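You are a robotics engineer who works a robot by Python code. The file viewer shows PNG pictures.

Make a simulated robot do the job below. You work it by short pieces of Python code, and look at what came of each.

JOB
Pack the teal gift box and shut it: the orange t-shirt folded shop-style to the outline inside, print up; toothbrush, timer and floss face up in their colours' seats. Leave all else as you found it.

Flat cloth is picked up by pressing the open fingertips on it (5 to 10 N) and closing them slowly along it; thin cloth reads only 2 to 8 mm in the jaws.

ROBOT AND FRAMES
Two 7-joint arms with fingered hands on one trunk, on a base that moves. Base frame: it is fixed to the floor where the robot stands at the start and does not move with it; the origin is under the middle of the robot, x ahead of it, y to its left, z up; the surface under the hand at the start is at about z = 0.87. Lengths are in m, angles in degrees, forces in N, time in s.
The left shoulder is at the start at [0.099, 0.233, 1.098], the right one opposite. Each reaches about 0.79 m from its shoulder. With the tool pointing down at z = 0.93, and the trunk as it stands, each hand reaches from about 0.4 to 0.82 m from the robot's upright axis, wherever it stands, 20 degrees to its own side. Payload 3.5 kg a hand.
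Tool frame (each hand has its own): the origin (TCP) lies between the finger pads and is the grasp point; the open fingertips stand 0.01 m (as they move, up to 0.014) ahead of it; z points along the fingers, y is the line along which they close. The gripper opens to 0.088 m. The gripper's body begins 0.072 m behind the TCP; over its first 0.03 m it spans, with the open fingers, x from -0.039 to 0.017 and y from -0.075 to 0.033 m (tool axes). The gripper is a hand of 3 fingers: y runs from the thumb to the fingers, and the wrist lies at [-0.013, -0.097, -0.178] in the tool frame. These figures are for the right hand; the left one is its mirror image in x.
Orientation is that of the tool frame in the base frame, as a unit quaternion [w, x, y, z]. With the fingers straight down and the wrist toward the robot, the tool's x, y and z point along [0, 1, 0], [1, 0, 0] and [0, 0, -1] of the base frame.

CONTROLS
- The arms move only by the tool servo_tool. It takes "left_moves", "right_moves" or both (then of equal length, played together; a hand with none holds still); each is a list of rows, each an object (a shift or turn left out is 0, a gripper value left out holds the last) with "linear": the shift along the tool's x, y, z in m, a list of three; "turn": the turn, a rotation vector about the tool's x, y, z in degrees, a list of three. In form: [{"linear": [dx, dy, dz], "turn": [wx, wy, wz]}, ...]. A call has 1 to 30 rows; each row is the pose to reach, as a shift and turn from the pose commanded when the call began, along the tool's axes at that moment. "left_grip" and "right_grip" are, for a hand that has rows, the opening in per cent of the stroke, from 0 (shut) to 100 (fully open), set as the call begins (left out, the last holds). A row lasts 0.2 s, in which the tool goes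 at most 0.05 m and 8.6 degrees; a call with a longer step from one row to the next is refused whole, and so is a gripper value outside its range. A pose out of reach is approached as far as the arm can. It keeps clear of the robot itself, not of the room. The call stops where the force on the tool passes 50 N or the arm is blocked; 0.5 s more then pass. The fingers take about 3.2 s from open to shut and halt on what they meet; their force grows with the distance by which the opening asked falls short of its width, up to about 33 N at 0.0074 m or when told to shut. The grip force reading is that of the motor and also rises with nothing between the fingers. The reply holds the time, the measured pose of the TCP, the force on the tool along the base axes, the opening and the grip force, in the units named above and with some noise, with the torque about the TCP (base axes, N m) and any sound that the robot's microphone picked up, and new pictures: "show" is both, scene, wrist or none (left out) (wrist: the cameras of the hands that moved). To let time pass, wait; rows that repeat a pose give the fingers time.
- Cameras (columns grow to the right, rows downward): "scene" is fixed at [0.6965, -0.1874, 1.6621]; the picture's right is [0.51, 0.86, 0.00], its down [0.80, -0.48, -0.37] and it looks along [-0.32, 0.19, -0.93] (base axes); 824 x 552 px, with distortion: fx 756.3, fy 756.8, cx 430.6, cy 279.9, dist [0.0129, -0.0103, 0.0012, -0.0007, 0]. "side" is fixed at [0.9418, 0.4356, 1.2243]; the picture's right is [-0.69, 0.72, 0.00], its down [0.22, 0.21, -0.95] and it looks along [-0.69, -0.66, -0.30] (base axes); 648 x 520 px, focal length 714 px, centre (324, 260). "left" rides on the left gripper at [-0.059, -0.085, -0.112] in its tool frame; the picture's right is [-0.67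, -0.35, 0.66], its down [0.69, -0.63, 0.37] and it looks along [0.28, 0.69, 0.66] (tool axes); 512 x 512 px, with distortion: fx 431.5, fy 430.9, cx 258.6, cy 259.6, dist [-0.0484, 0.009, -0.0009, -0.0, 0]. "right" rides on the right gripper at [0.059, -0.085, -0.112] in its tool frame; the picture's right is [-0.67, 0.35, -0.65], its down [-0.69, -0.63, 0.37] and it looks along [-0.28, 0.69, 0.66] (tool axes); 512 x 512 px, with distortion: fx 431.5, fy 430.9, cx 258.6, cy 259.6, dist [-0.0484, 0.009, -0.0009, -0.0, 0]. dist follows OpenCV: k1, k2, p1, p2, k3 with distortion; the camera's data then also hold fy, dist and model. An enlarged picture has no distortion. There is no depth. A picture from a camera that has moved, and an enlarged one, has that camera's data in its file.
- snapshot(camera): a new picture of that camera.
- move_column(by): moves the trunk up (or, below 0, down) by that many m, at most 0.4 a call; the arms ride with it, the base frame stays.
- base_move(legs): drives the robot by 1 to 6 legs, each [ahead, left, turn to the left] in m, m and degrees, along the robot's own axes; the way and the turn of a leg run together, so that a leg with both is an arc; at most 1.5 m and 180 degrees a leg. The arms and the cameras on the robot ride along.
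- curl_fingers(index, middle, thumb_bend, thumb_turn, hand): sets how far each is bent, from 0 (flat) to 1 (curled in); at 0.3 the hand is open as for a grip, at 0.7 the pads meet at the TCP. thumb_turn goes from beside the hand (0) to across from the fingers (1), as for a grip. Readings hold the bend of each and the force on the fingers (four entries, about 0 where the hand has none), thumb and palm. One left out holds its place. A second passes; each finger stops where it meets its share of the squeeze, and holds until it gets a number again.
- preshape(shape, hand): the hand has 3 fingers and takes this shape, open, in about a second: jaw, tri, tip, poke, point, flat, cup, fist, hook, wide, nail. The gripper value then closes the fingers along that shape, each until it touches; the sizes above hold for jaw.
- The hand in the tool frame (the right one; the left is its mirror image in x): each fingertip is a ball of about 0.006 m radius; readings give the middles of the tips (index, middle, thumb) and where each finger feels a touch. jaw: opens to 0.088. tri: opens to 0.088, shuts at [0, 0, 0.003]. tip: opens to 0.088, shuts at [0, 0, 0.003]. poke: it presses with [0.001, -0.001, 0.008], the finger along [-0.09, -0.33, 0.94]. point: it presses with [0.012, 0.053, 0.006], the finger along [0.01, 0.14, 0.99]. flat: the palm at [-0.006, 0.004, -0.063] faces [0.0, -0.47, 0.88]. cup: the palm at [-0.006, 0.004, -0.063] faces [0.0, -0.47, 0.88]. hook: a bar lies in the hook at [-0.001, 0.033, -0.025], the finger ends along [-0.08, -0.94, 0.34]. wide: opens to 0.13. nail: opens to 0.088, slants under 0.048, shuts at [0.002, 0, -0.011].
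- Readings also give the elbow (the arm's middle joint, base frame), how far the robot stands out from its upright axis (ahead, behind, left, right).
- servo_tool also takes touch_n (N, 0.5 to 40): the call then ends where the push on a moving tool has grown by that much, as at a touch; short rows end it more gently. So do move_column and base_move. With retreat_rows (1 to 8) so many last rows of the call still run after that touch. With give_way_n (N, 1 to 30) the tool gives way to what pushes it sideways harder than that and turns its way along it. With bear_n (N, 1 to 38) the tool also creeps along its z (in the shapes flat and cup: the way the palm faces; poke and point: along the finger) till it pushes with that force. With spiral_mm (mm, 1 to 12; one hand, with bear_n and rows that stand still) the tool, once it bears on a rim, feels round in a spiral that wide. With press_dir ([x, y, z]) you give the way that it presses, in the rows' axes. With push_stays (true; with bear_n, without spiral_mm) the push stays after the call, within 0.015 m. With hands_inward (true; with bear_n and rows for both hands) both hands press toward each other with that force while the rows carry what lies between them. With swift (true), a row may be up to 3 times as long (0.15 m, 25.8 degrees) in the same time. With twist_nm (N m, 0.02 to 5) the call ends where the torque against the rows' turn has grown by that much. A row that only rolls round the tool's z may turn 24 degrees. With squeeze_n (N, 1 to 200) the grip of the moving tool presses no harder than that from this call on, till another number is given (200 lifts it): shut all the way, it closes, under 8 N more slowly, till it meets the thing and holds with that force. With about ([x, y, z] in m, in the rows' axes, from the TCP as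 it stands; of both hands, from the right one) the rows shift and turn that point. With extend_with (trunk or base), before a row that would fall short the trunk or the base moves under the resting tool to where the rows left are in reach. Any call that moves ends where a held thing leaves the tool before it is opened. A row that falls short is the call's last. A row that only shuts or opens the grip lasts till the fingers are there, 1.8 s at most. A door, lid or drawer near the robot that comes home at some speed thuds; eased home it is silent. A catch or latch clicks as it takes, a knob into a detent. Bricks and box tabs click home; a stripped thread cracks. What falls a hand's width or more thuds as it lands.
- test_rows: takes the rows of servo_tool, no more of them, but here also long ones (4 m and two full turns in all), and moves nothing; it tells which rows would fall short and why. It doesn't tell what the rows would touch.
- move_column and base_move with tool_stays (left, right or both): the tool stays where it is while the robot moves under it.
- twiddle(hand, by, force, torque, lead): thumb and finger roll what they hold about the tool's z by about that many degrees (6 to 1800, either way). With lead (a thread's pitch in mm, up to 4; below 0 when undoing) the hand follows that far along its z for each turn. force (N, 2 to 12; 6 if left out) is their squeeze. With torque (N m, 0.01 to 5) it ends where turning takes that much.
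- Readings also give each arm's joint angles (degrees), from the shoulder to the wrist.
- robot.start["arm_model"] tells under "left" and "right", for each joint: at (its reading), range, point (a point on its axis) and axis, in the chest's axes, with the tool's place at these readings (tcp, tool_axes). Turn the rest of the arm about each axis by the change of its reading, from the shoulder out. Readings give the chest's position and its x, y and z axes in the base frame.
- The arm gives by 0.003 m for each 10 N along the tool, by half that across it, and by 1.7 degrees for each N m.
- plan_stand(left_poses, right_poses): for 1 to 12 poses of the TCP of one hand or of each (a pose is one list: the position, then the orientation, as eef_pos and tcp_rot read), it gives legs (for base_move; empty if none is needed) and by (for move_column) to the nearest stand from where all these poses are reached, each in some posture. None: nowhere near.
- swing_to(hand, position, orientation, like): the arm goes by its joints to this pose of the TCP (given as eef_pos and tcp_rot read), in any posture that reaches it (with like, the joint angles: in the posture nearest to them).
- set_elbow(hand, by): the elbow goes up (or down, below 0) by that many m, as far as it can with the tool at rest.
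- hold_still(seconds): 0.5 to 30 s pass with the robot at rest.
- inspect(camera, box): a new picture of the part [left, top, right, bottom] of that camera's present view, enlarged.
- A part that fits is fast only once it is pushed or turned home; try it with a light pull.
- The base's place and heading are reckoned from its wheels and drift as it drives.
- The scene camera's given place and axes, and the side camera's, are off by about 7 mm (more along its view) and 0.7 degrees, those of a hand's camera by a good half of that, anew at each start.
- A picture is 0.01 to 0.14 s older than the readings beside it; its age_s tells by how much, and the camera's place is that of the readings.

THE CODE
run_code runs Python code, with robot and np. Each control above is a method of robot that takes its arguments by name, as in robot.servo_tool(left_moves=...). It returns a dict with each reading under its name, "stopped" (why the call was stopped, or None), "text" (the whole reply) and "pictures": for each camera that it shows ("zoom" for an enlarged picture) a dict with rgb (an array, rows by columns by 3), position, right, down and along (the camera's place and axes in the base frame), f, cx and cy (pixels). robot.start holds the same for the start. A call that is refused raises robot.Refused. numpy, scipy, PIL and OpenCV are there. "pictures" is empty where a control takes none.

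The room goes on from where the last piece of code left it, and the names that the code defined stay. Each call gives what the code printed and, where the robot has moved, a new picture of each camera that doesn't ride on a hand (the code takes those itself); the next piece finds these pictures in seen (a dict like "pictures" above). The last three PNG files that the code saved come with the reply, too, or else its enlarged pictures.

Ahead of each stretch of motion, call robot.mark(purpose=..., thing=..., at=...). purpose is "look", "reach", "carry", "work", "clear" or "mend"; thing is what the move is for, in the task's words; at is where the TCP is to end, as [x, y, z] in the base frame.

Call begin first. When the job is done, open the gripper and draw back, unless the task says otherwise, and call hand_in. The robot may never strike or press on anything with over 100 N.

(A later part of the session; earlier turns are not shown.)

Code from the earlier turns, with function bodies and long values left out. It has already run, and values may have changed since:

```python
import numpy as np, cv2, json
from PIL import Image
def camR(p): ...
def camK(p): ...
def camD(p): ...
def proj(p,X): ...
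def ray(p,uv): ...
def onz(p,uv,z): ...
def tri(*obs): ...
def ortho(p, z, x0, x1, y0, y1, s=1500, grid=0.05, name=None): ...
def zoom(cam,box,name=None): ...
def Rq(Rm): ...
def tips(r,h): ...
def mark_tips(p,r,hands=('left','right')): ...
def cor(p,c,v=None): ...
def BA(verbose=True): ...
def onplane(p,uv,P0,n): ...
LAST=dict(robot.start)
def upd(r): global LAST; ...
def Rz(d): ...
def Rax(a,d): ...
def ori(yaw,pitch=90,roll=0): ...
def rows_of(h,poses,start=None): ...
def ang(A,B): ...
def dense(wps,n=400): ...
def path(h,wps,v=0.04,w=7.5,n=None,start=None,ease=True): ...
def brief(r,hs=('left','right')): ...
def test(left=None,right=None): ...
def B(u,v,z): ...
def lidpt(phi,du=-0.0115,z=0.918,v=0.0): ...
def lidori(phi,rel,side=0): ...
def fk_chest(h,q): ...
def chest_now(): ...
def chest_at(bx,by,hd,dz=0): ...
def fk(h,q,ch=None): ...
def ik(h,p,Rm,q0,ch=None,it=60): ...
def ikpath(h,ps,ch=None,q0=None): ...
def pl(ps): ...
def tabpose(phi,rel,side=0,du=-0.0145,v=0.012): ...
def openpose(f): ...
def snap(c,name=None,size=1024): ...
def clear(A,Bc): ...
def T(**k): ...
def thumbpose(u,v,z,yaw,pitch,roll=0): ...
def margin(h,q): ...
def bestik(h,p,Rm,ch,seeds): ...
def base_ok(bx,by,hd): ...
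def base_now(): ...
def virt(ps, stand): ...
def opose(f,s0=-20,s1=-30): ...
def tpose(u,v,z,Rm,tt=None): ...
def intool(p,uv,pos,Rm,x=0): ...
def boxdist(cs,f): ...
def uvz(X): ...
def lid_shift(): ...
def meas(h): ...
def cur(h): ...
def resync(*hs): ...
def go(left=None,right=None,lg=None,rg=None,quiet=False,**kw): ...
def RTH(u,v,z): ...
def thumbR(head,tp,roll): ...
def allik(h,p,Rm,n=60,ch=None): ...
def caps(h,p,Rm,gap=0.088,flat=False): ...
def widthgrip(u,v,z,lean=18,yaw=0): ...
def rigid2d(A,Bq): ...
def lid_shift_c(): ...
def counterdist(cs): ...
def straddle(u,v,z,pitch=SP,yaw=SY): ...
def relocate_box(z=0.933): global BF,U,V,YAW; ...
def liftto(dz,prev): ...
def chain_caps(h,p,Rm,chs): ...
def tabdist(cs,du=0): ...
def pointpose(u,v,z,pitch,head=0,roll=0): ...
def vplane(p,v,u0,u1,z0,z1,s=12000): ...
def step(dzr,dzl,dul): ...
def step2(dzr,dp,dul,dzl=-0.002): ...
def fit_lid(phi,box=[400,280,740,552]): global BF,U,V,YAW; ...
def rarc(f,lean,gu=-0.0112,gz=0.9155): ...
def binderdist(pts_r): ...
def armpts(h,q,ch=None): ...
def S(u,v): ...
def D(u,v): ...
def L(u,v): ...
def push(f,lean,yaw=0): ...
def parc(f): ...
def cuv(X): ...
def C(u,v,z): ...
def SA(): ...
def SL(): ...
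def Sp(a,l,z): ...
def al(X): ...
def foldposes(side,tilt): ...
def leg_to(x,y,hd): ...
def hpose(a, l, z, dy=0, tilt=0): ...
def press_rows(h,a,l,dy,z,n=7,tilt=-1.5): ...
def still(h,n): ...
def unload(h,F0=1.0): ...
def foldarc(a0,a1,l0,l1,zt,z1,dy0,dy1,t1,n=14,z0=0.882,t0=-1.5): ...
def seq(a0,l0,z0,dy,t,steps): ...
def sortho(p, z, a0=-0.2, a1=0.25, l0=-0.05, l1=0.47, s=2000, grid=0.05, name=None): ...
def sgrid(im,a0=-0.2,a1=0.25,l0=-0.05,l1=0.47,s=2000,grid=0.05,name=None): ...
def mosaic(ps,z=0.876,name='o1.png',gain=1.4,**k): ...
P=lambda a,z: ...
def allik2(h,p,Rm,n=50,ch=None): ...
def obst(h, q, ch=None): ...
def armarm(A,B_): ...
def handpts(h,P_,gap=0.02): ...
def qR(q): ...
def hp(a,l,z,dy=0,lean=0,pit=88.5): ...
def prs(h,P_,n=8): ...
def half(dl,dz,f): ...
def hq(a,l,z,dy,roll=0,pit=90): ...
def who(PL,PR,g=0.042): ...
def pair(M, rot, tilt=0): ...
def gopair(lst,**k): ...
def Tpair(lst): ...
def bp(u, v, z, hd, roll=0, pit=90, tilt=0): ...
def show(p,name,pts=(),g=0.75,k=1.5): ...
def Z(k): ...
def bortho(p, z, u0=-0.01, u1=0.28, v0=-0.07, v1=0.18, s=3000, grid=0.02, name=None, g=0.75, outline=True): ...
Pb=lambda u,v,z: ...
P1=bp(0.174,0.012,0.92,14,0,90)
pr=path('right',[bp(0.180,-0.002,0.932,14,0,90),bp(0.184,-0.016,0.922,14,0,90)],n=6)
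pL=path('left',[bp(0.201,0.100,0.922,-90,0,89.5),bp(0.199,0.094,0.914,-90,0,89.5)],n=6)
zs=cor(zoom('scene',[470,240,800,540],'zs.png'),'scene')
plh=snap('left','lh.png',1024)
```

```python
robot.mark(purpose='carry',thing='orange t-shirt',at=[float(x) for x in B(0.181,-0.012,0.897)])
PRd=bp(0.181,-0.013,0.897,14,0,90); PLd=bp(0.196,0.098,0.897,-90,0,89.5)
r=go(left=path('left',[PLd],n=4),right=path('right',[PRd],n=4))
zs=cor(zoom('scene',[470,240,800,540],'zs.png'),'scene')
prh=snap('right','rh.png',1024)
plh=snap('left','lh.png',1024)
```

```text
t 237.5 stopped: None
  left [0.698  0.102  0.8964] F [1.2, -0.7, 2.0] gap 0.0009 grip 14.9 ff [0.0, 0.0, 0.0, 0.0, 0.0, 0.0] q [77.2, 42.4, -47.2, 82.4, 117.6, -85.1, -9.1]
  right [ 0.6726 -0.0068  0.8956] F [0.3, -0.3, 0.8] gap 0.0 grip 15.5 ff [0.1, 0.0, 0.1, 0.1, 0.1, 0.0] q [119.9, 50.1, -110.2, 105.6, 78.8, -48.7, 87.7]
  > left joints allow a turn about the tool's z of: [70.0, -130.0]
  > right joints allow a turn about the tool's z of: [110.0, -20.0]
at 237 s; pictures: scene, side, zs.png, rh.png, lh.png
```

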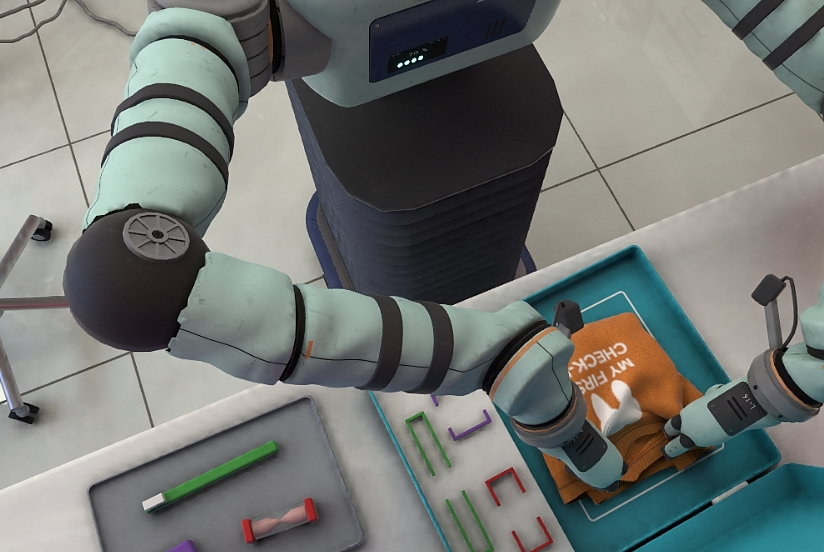

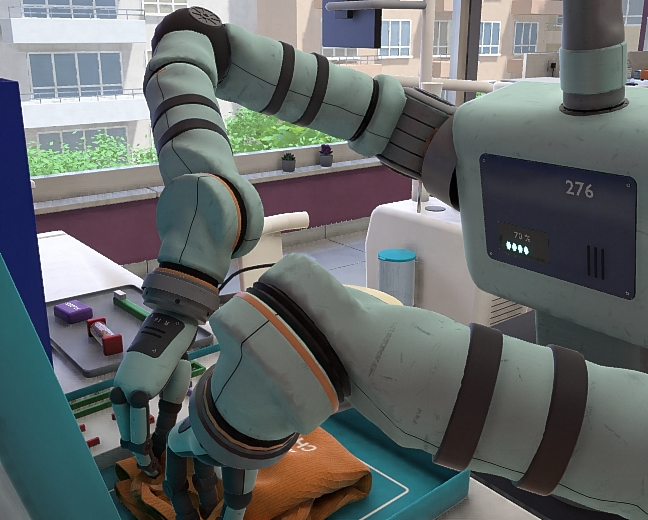

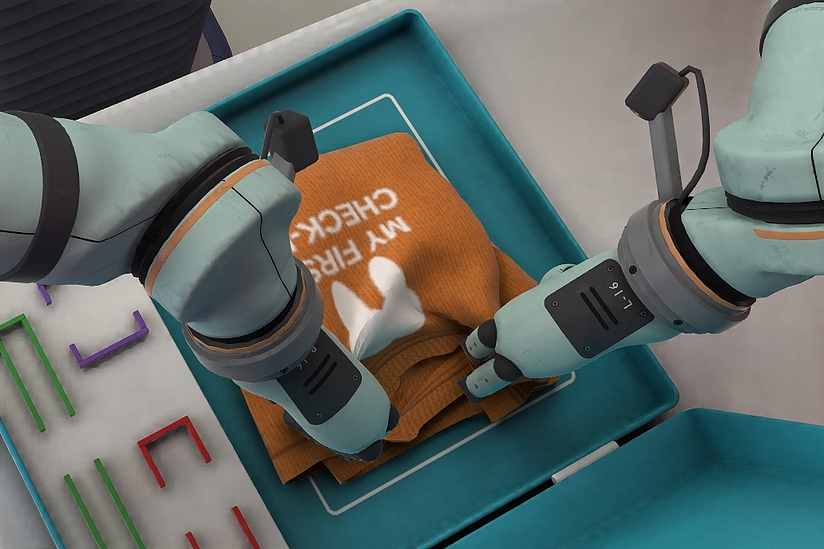

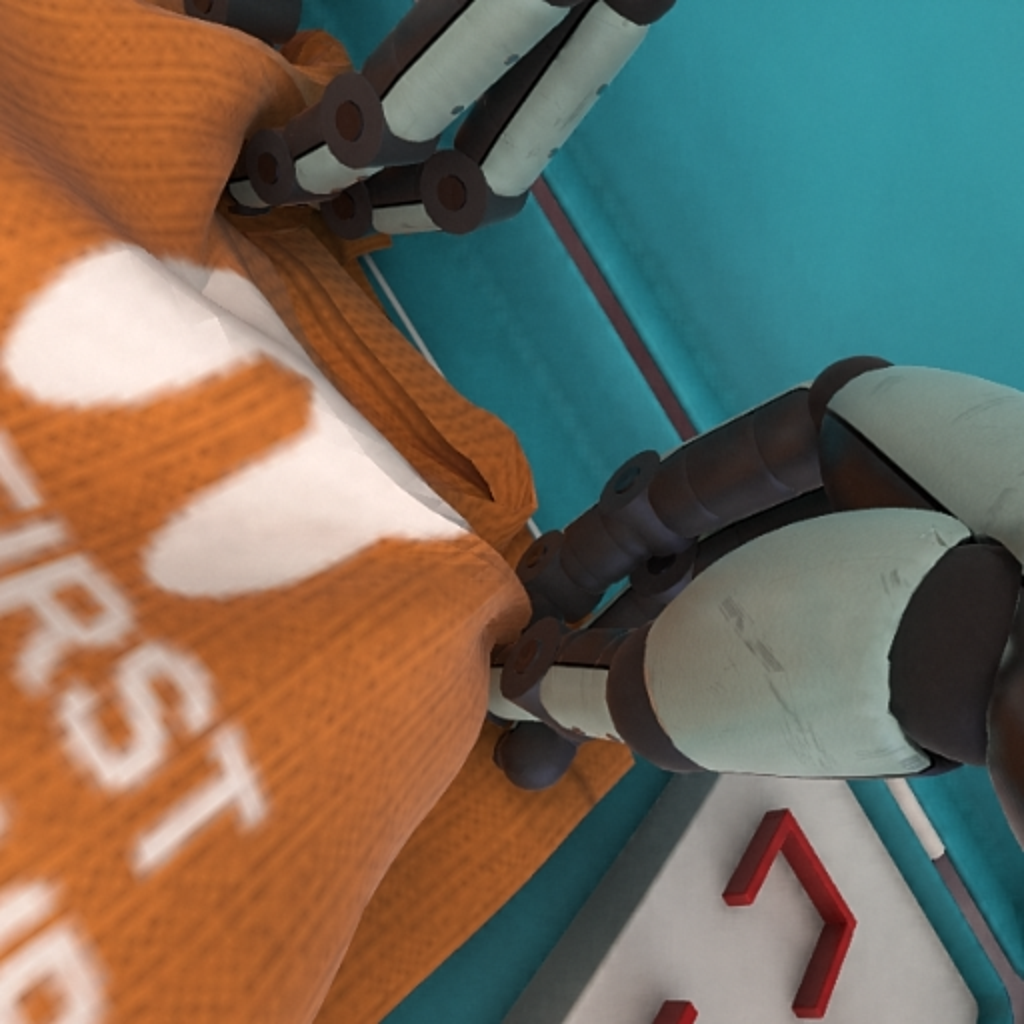

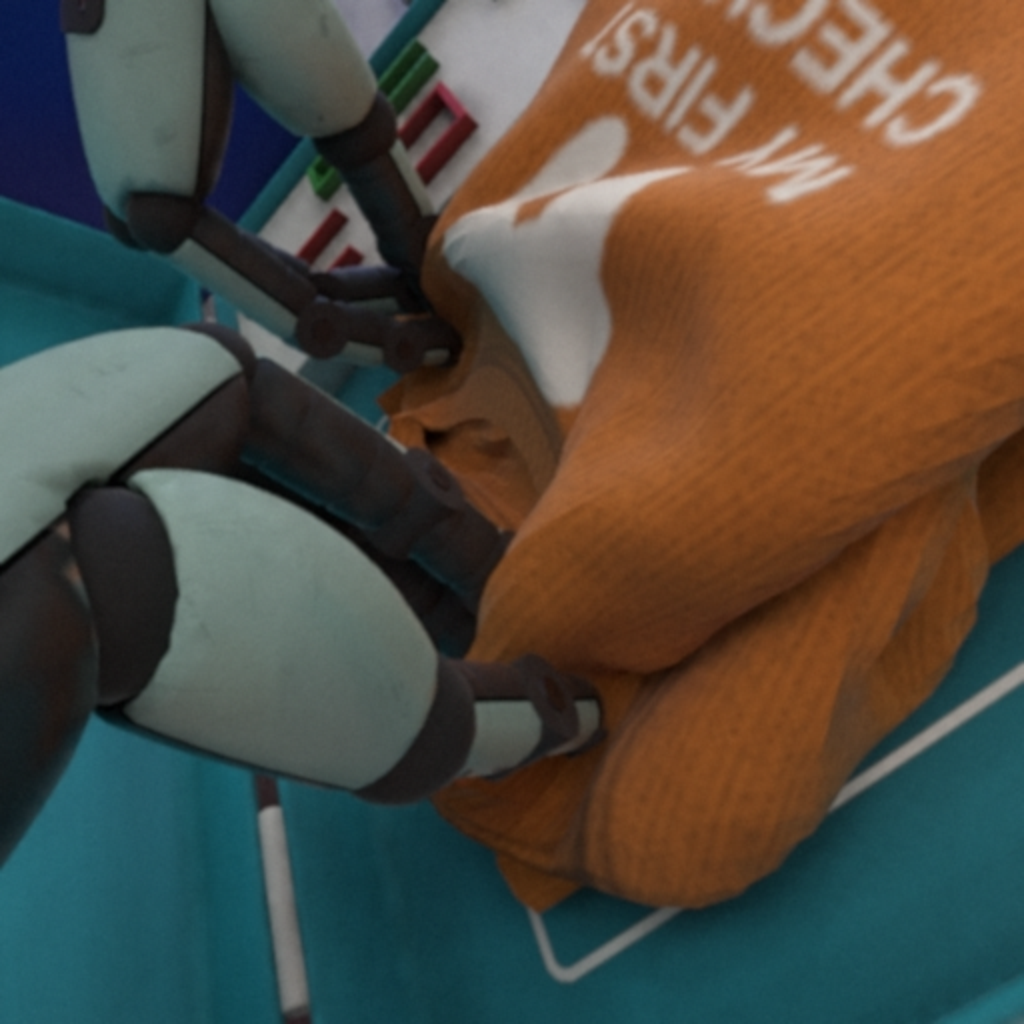

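```python
robot.mark(purpose='clear',thing='orange t-shirt',at=[float(x) for x in B(0.15,-0.07,0.98)])
r=go(left=path('left',[bp(0.196,0.098,0.900,-90,0,89.5)],n=4,ease=False),right=path('right',[bp(0.181,-0.013,0.900,14,0,90)],n=4,ease=False),lg=24,rg=24)
WL=[bp(0.196,0.098,0.935,-90,0,89.5),bp(0.185,0.125,0.965,-90,0,89.5),bp(0.17,0.165,0.985,-90,0,89.5)]
WR=[bp(0.181,-0.013,0.935,14,0,90),bp(0.17,-0.035,0.965,14,0,90),bp(0.15,-0.075,0.98,14,0,90)]
pL=path('left',WL,n=7); pr=path('right',WR,n=7)
print(T(left=pL,right=pr))
print(obst('right',ikpath('right',pr)[-1][0]),obst('left',ikpath('left',pL)[-1][0]))
r=go(left=pL,right=pr)
zs=cor(zoom('scene',[470,240,800,540],'zs.png'),'scene')
zd=snap('side','sd.png',1200)
plh=snap('left',None); prh=snap('right',None)
Image.fromarray(np.hstack([bortho(zs,0.89),bortho(plh,0.885)])).save('o1.png')
```

```text
t 239.4 stopped: None
  left [0.6977 0.1026 0.8991] F [0.8, -0.7, 0.2] gap 0.0147 grip 2.5 ff [0.0, 0.1, 0.0, 0.1, 0.0, 0.0] q [77.4, 42.6, -47.2, 82.6, 117.9, -85.3, -8.8]
  right [ 0.673  -0.0072  0.8984] F [0.4, 0.4, -1.0] gap 0.0222 grip 0.1 ff [0.1, 0.0, 0.0, 0.0, 0.0, 0.1] q [120.2, 50.3, -110.1, 105.6, 79.3, -48.8, 87.3]
  > left joints allow a turn about the tool's z of: [70.0, -130.0]
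  > right joints allow a turn about the tool's z of: [110.0, -20.0]
every row is in reach
{'roll': 0.467, 'spray': 0.818, 'lid': 0.079, 'low': 0.1, 'binder': 0.092} {'roll': 0.243, 'spray': 0.363, 'lid': 0.096, 'low': 0.106, 'binder': 0.316}
t 241.2 stopped: None
  left [0.6774 0.1705 0.9845] F [-0.1, 0.5, -0.7] gap 0.0205 grip 0.0 ff [0.0, 0.0, 0.0, 0.1, 0.0, 0.0] q [80.2, 56.5, -42.9, 92.0, 131.8, -93.0, -3.5]
  right [ 0.6379 -0.0664  0.9792] F [-0.2, 0.4, -0.6] gap 0.0222 grip 0.0 ff [0.0, 0.1, 0.0, 0.0, 0.0, 0.1] q [129.4, 66.7, -110.3, 115.1, 93.2, -51.8, 74.4]
  > left joints allow a turn about the tool's z of: [40.0, -170.0]
  > right joints allow a turn about the tool's z of: [110.0, -100.0]
at 241 s; pictures: scene, side, zs.png, sd.png, o1.png
```

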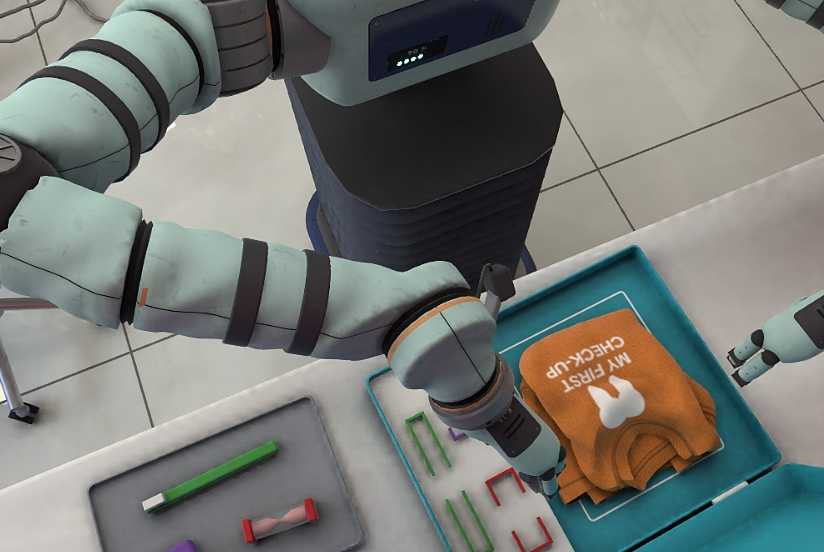

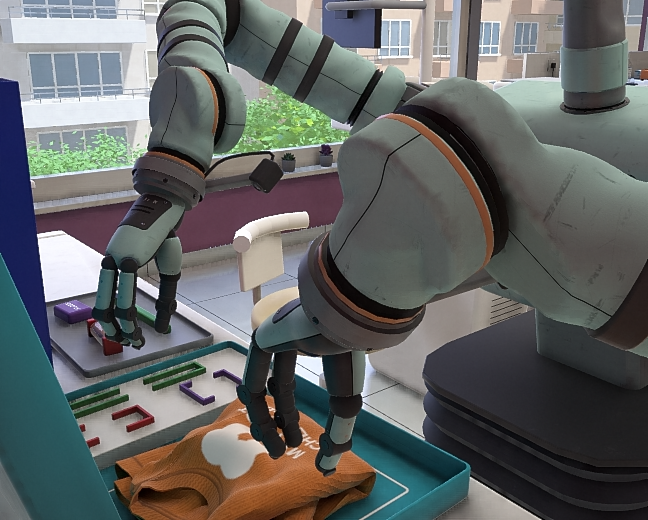

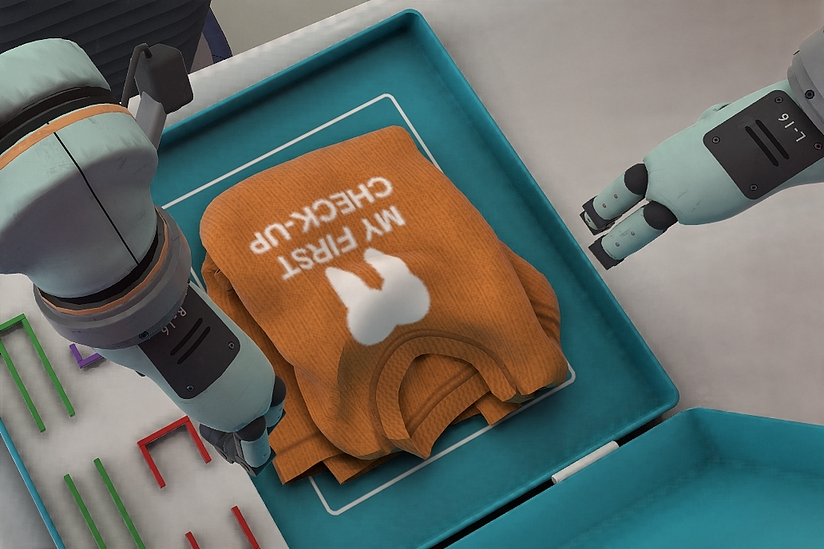

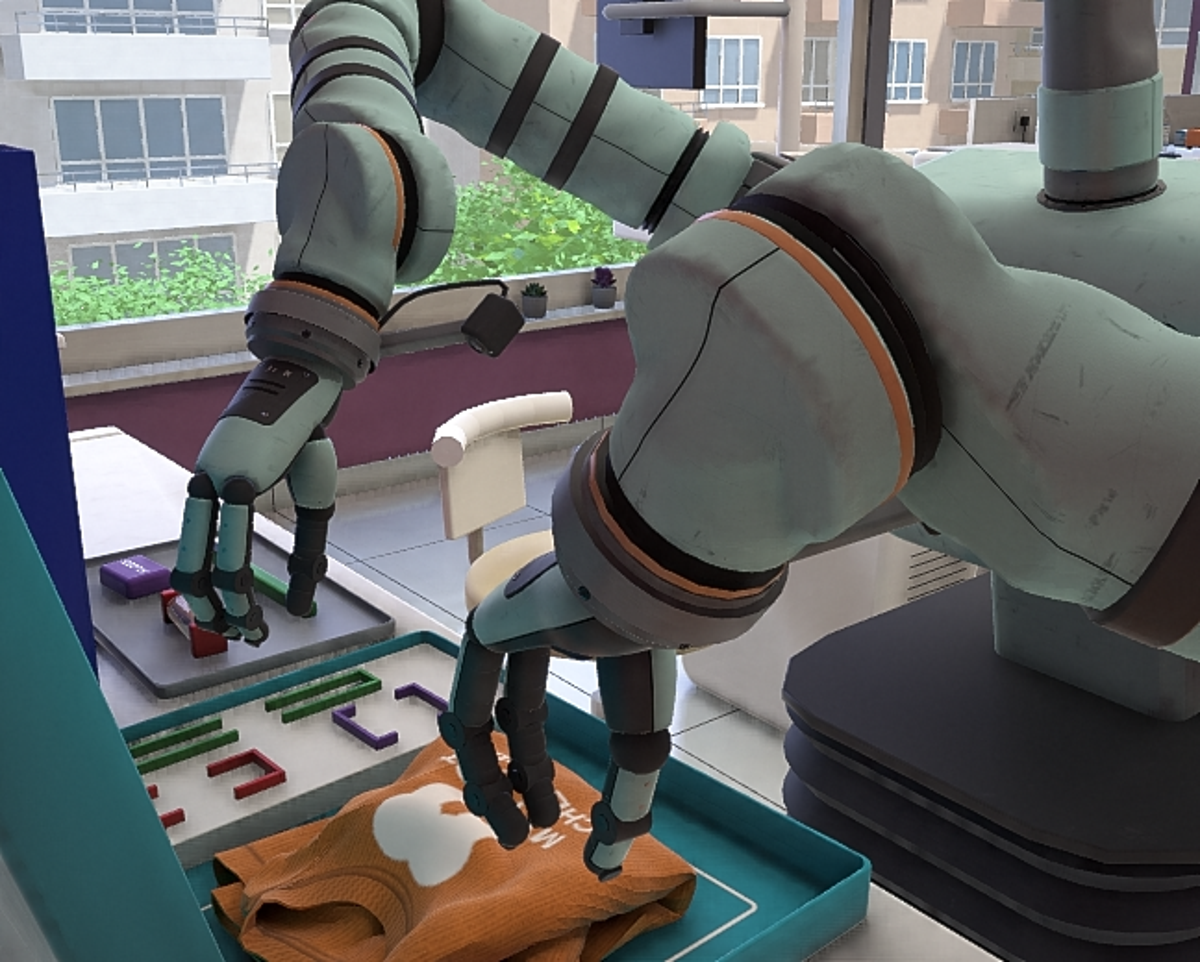

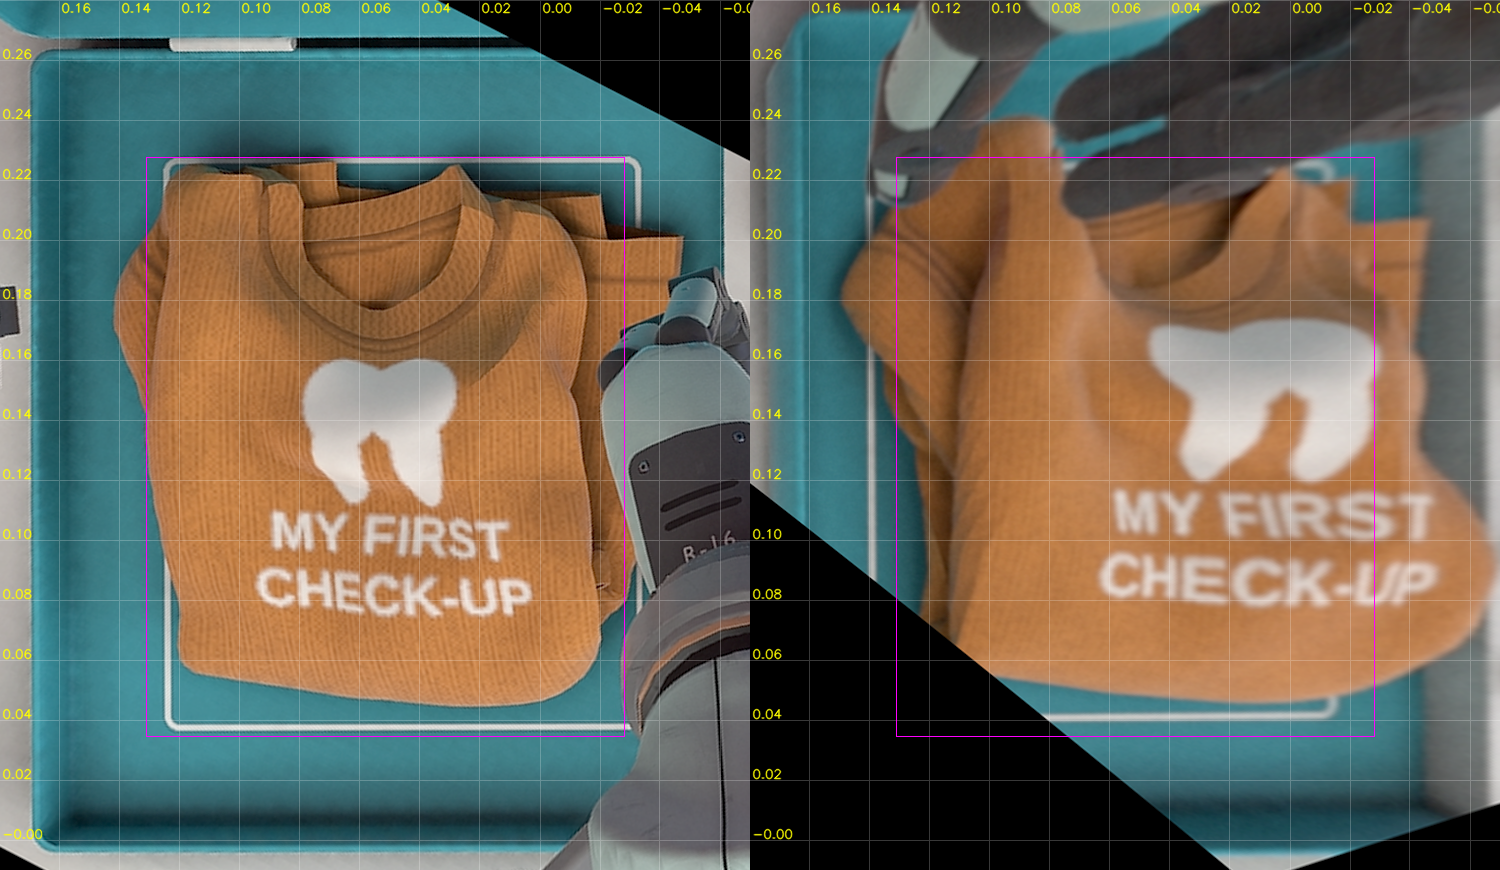

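```python
def at_tip(h,tip_uvz,loc,hd,pit,roll=0,tilt=0):
    Rm=bp(0,0,0,hd,roll,pit,tilt)[1]
    return (B(*tip_uvz)-Rm@np.array(loc),Rm)
# heights of the packet
k=1
for nm,(a,b) in {'P_of_UP':((528,597),(1432,577)),'T':((505,527),(1430,497)),'toothR':((437,503),(1310,478)),'toothL':((357,502),(1203,478)),'C':((258,587),(1102,575))}.items():
    Xa=B(0.28-a[1]/3000,0.18-a[0]/3000,0.89); Xb=B(0.28-b[1]/3000,0.18-(b[0]-750)/3000,0.885)
    X,res=tri((zs,proj(zs,Xa)[0]),(plh,proj(plh,Xb)[0])); print(nm,uvz(X),res)
thR=lambda u,v,z: at_tip('right',(u,v,z),(0,-0.0235,0.002),14,76)
fiL=lambda u,v,z: at_tip('left',(u,v,z),(0.002,0.039,0.003),-94,90)
WR=[thR(0.180,-0.042,0.93),thR(0.187,-0.037,0.905),thR(0.187,-0.037,0.887)]
WL=[fiL(0.175,0.153,0.94),fiL(0.175,0.1525,0.91),fiL(0.175,0.1525,0.883)]
pr=path('right',WR,n=9); pL=path('left',WL,n=9)
print(T(left=pL,right=pr))
qr=ikpath('right',pr)[-1][0]; ql=ikpath('left',pL)[-1][0]
print(qr,obst('right',qr),ql,obst('left',ql))
for nm,p,r_ in caps('right',*WR[-1],0.035):
    x=uvz(p)
    if x[2]-r_<0.90: print(nm,x,round(r_,4))
print(uvz(WL[-1][0]),who(fiL(0.175,0.126,0.883),thR(0.192,-0.018,0.883),0.05))
```

```text
P_of_UP [ 0.0883 -0.0029  0.9171] [0.0027 0.0027]
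T [0.1111 0.0035 0.9213] [0.0025 0.0025]
toothR [0.1172 0.0275 0.9137] [0.0019 0.0019]
toothL [0.1173 0.0546 0.9101] [0.0021 0.0021]
C [0.0895 0.0859 0.9118] [0.0016 0.0016]
every row is in reach
[ 110.3786   54.8678 -105.427   108.0883   50.2735  -48.6208  102.2747] {'roll': 0.417, 'spray': 0.768, 'lid': 0.004, 'low': 0.004, 'binder': 0.101} [ 67.3267  54.3504 -41.6595  90.0817 125.3794 -88.8239 -17.838 ] {'roll': 0.211, 'spray': 0.364, 'lid': 0.072, 'low': 0.006, 'binder': 0.342}
thumb [ 0.187 -0.037  0.887] 0.0065
thumb [ 0.1848 -0.0377  0.8908] 0.0071
thumb [ 0.1825 -0.0385  0.8947] 0.0078
thumb [ 0.1803 -0.0392  0.8985] 0.0084
thumb [ 0.178  -0.04    0.9024] 0.009
thumb [ 0.178  -0.04    0.9024] 0.009
thumb [ 0.1759 -0.0407  0.9089] 0.0092
index [ 0.229  -0.0179  0.8974] 0.0065
index [ 0.2299 -0.0174  0.8998] 0.0069
index [ 0.2309 -0.0168  0.9023] 0.0072
index [ 0.2318 -0.0162  0.9047] 0.0076
index [ 0.2328 -0.0156  0.9071] 0.008
index [ 0.2328 -0.0156  0.9071] 0.008
middle [ 0.2334 -0.0312  0.8974] 0.0065
middle [ 0.2348 -0.0314  0.8998] 0.0069
middle [ 0.2362 -0.0315  0.9022] 0.0072
middle [ 0.2376 -0.0316  0.9047] 0.0076
middle [ 0.239  -0.0317  0.9071] 0.008
middle [ 0.239  -0.0317  0.9071] 0.008
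[0.1729 0.1915 0.886 ] (0.111, 'middle', 'index')
at 241 s; pictures: scene, side
```

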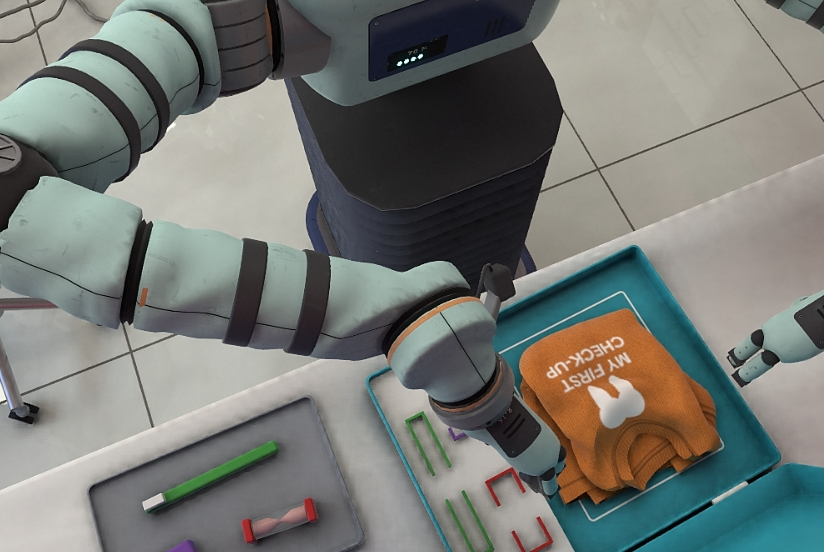

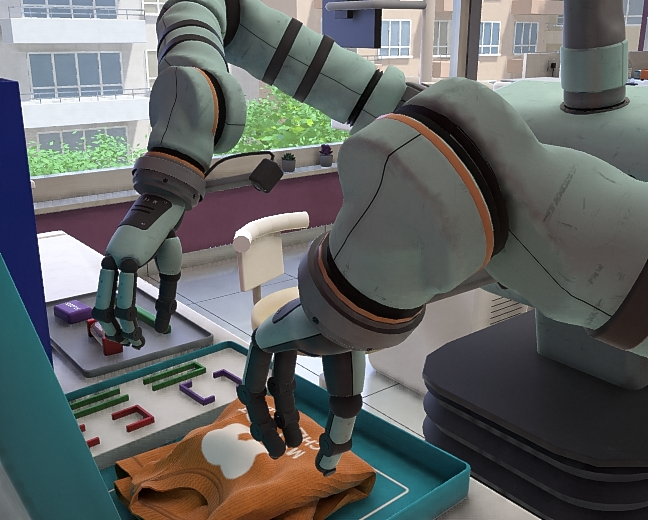

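```python
robot.mark(purpose='reach',thing='orange t-shirt',at=[float(x) for x in WL[-1][0]])
pr=path('right',[thR(0.180,-0.043,0.935),thR(0.187,-0.037,0.912)],n=8); pL=path('left',[fiL(0.175,0.151,0.945),fiL(0.175,0.1515,0.915)],n=8)
r=go(left=pL,right=pr,lg=75,rg=40)
print([uvz(t) for t in tips(LAST,'left')],[uvz(t) for t in tips(LAST,'right')])
zs=cor(zoom('scene',[470,240,800,540],'zs.png'),'scene')
prh=snap('right','rh.png',1024)
plh=snap('left','lh.png',1024)
```

```text
t 243.2 stopped: None
  left [0.6817 0.1962 0.917 ] F [0.8, 1.0, 0.4] gap 0.0667 grip 0.0 ff [0.0, 0.1, 0.1, 0.0, 0.0, 0.0] q [71.3, 56.4, -41.6, 91.4, 129.4, -91.6, -14.4]
  right [ 0.6992 -0.0255  0.9182] F [-0.7, 0.5, 1.0] gap 0.0348 grip 0.2 ff [0.0, 0.1, 0.0, 0.1, 0.0, 0.0] q [115.3, 56.5, -106.2, 109.9, 56.0, -48.7, 99.5]
  > left joints allow a turn about the tool's z of: [50.0, -180.0]
  > right joints allow a turn about the tool's z of: [110.0, -30.0]
[array([0.1681, 0.1522, 0.9128]), array([0.1822, 0.1519, 0.913 ]), array([0.1743, 0.2306, 0.9152])] [array([ 0.2289, -0.0166,  0.9214]), array([ 0.2318, -0.0296,  0.9209]), array([ 0.1853, -0.0362,  0.9112])]
at 243 s; pictures: scene, side, zs.png, rh.png, lh.png
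```

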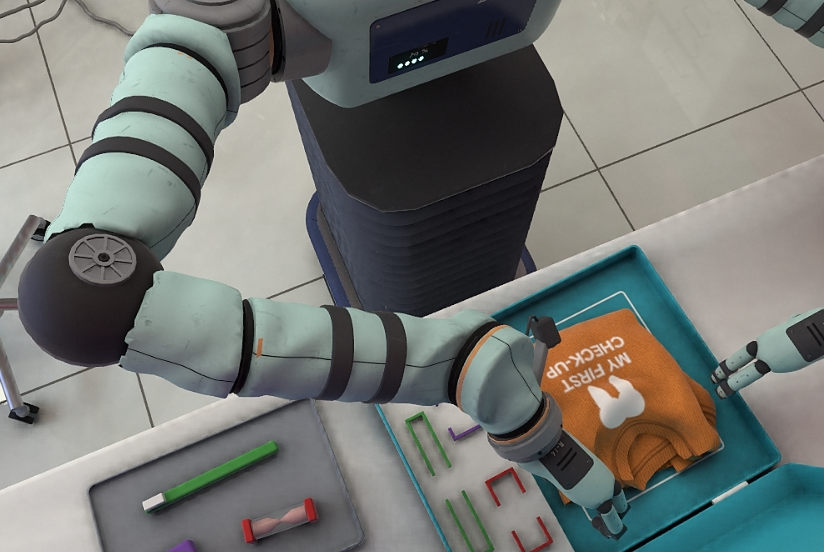

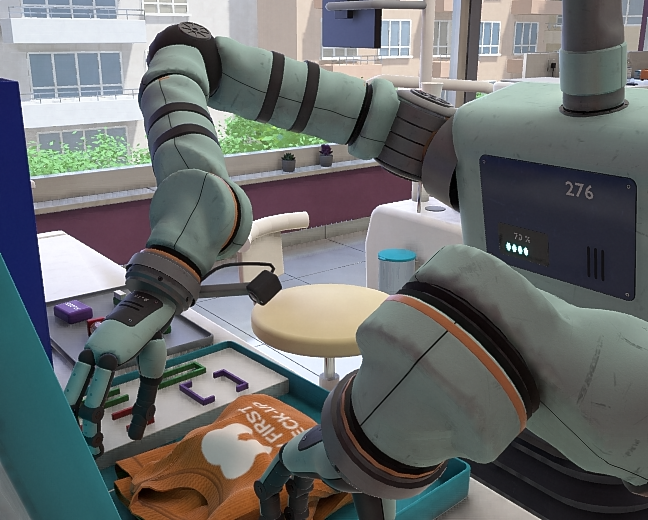

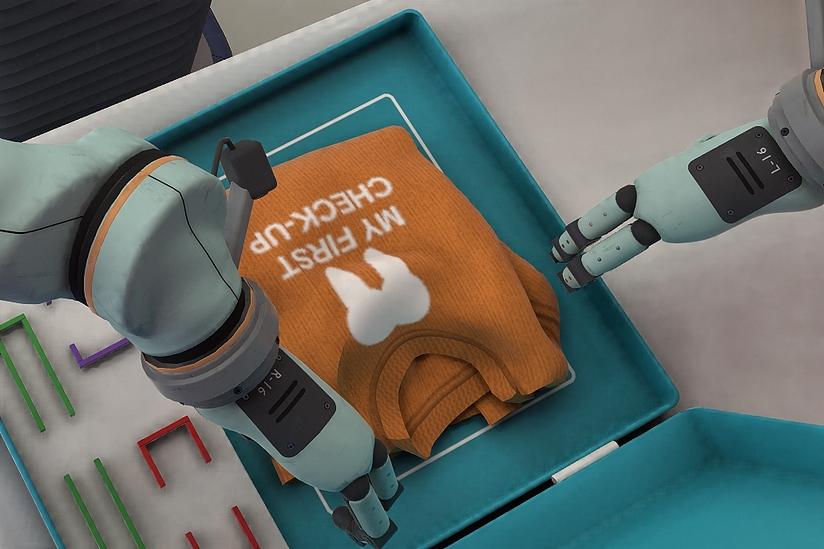

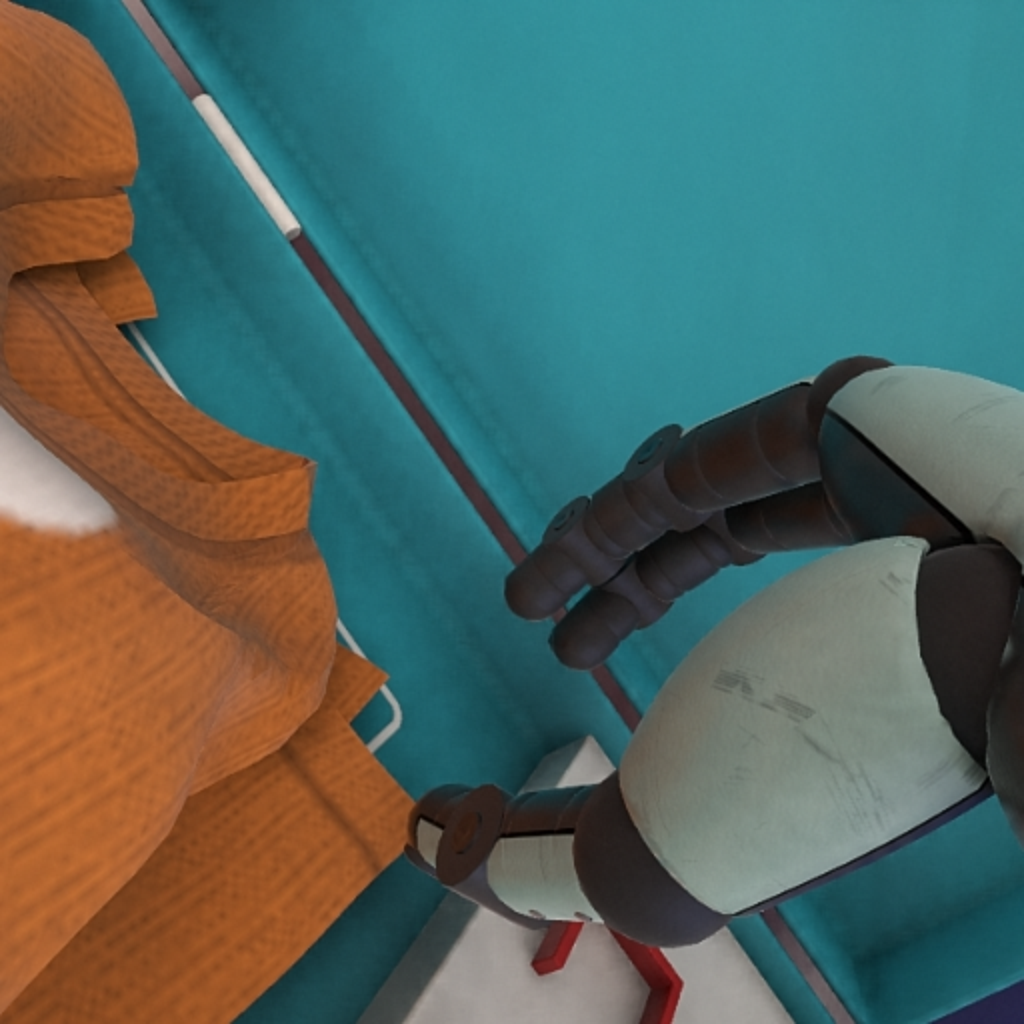

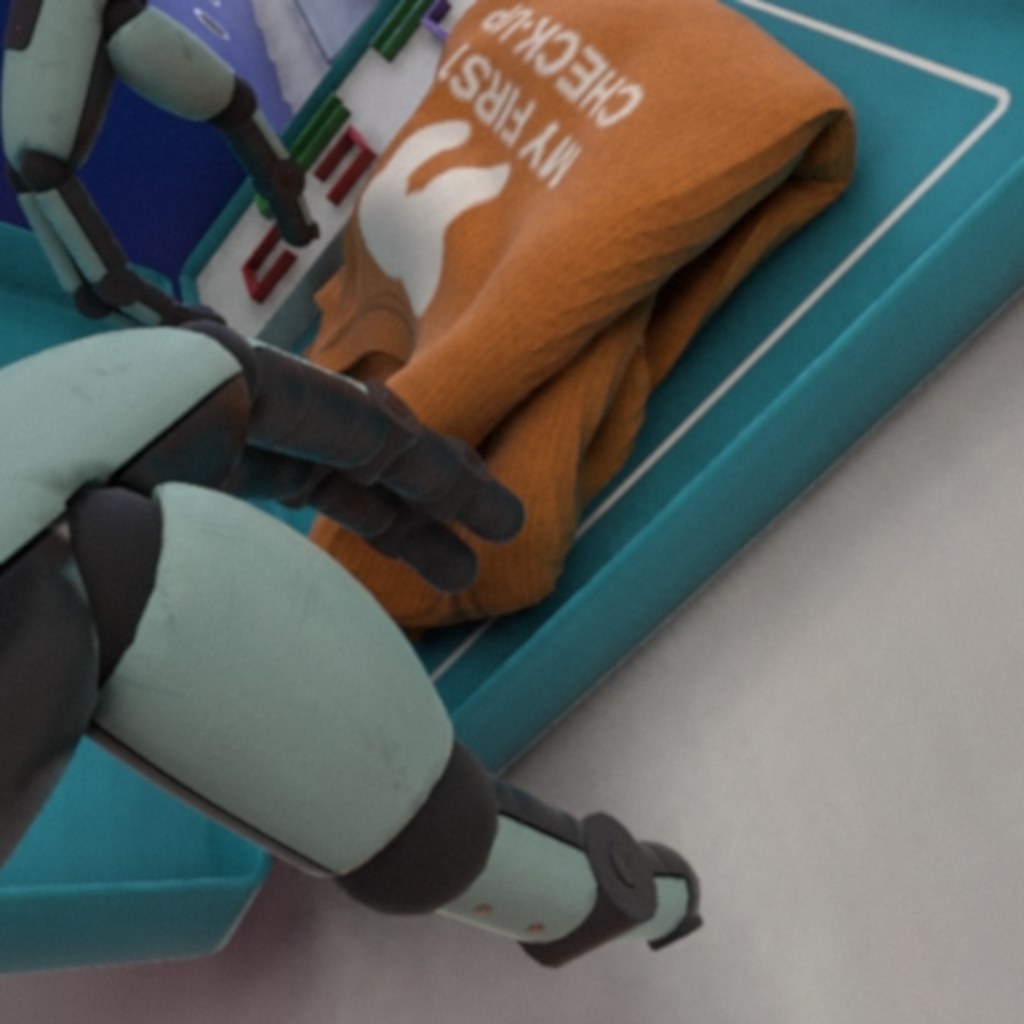

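```python
Image.fromarray(np.hstack([bortho(plh,0.897,v0=0.06,v1=0.22,u0=0.02,u1=0.26),bortho(plh,0.877,v0=0.06,v1=0.22,u0=0.02,u1=0.26),bortho(prh,0.879,v0=-0.1,v1=0.06,u0=0.02,u1=0.26)])).save('o1.png')
```

```text
at 243 s; pictures: o1.png
```

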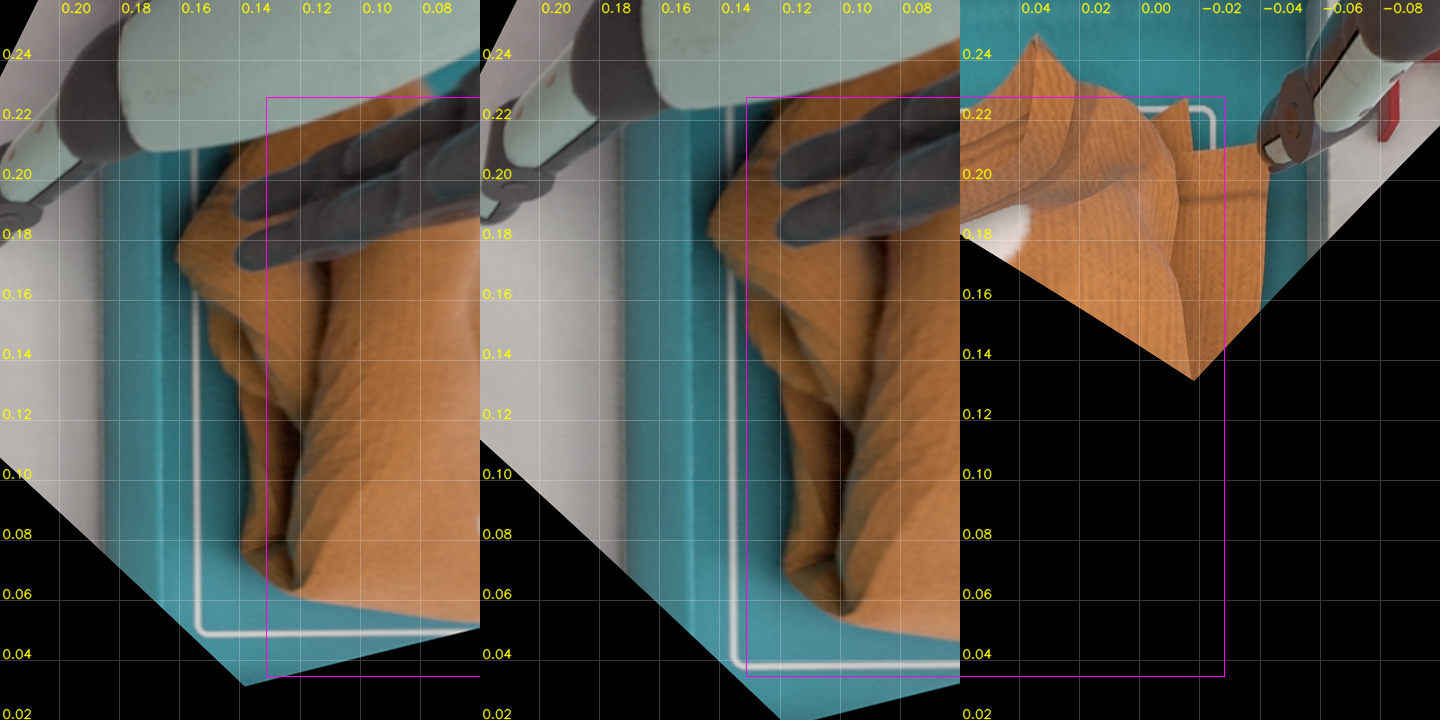

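```python
robot.mark(purpose='work',thing='orange t-shirt',at=[float(x) for x in fiL(0.177,0.126,0.883)[0]])
r=go(left=path('left',[fiL(0.177,0.1518,0.8835)],n=5),right=path('right',[thR(0.188,-0.035,0.886)],n=5))
P=thR(0.188,-0.035,0.8845)
r=go(right=prs('right',P,6),bear_n=5)
print([uvz(t) for t in tips(LAST,'left')],[uvz(t) for t in tips(LAST,'right')])
prh=snap('right','rh.png',1024)
plh=snap('left','lh.png',1024)
```

```text
t 244.6 stopped: None
  left [0.684  0.1968 0.8859] F [-0.4, 1.0, 0.1] gap 0.0667 grip 0.1 ff [0.0, 0.0, 0.0, 0.1, 0.1, 0.1] q [68.0, 54.8, -41.7, 90.4, 126.1, -89.4, -17.5]
  right [ 0.6994 -0.0235  0.892 ] F [0.1, 0.5, 1.5] gap 0.0348 grip 0.0 ff [0.1, 0.0, 0.0, 0.0, 0.0, 0.1] q [111.1, 54.9, -105.3, 109.0, 51.4, -49.6, 102.0]
  > left joints allow a turn about the tool's z of: [60.0, -140.0]
  > right joints allow a turn about the tool's z of: [70.0, -210.0]
t 246.1 stopped: None
  right [ 0.6995 -0.024   0.8912] F [-0.6, 0.3, 5.5] gap 0.0341 grip 0.0 ff [0.0, 0.0, 0.0, 0.0, 0.0, 0.0] q [111.0, 54.8, -105.3, 108.7, 51.5, -49.4, 101.8]
  > right joints allow a turn about the tool's z of: [70.0, -210.0]
  (resync right 0.002 0.9 )
[array([0.17  , 0.1528, 0.8819]), array([0.1841, 0.1526, 0.8822]), array([0.1762, 0.2313, 0.8844])] [array([ 0.2291, -0.0151,  0.8943]), array([ 0.232 , -0.0281,  0.8938]), array([ 0.1865, -0.0346,  0.8832])]
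at 246 s; pictures: scene, side, rh.png, lh.png
```

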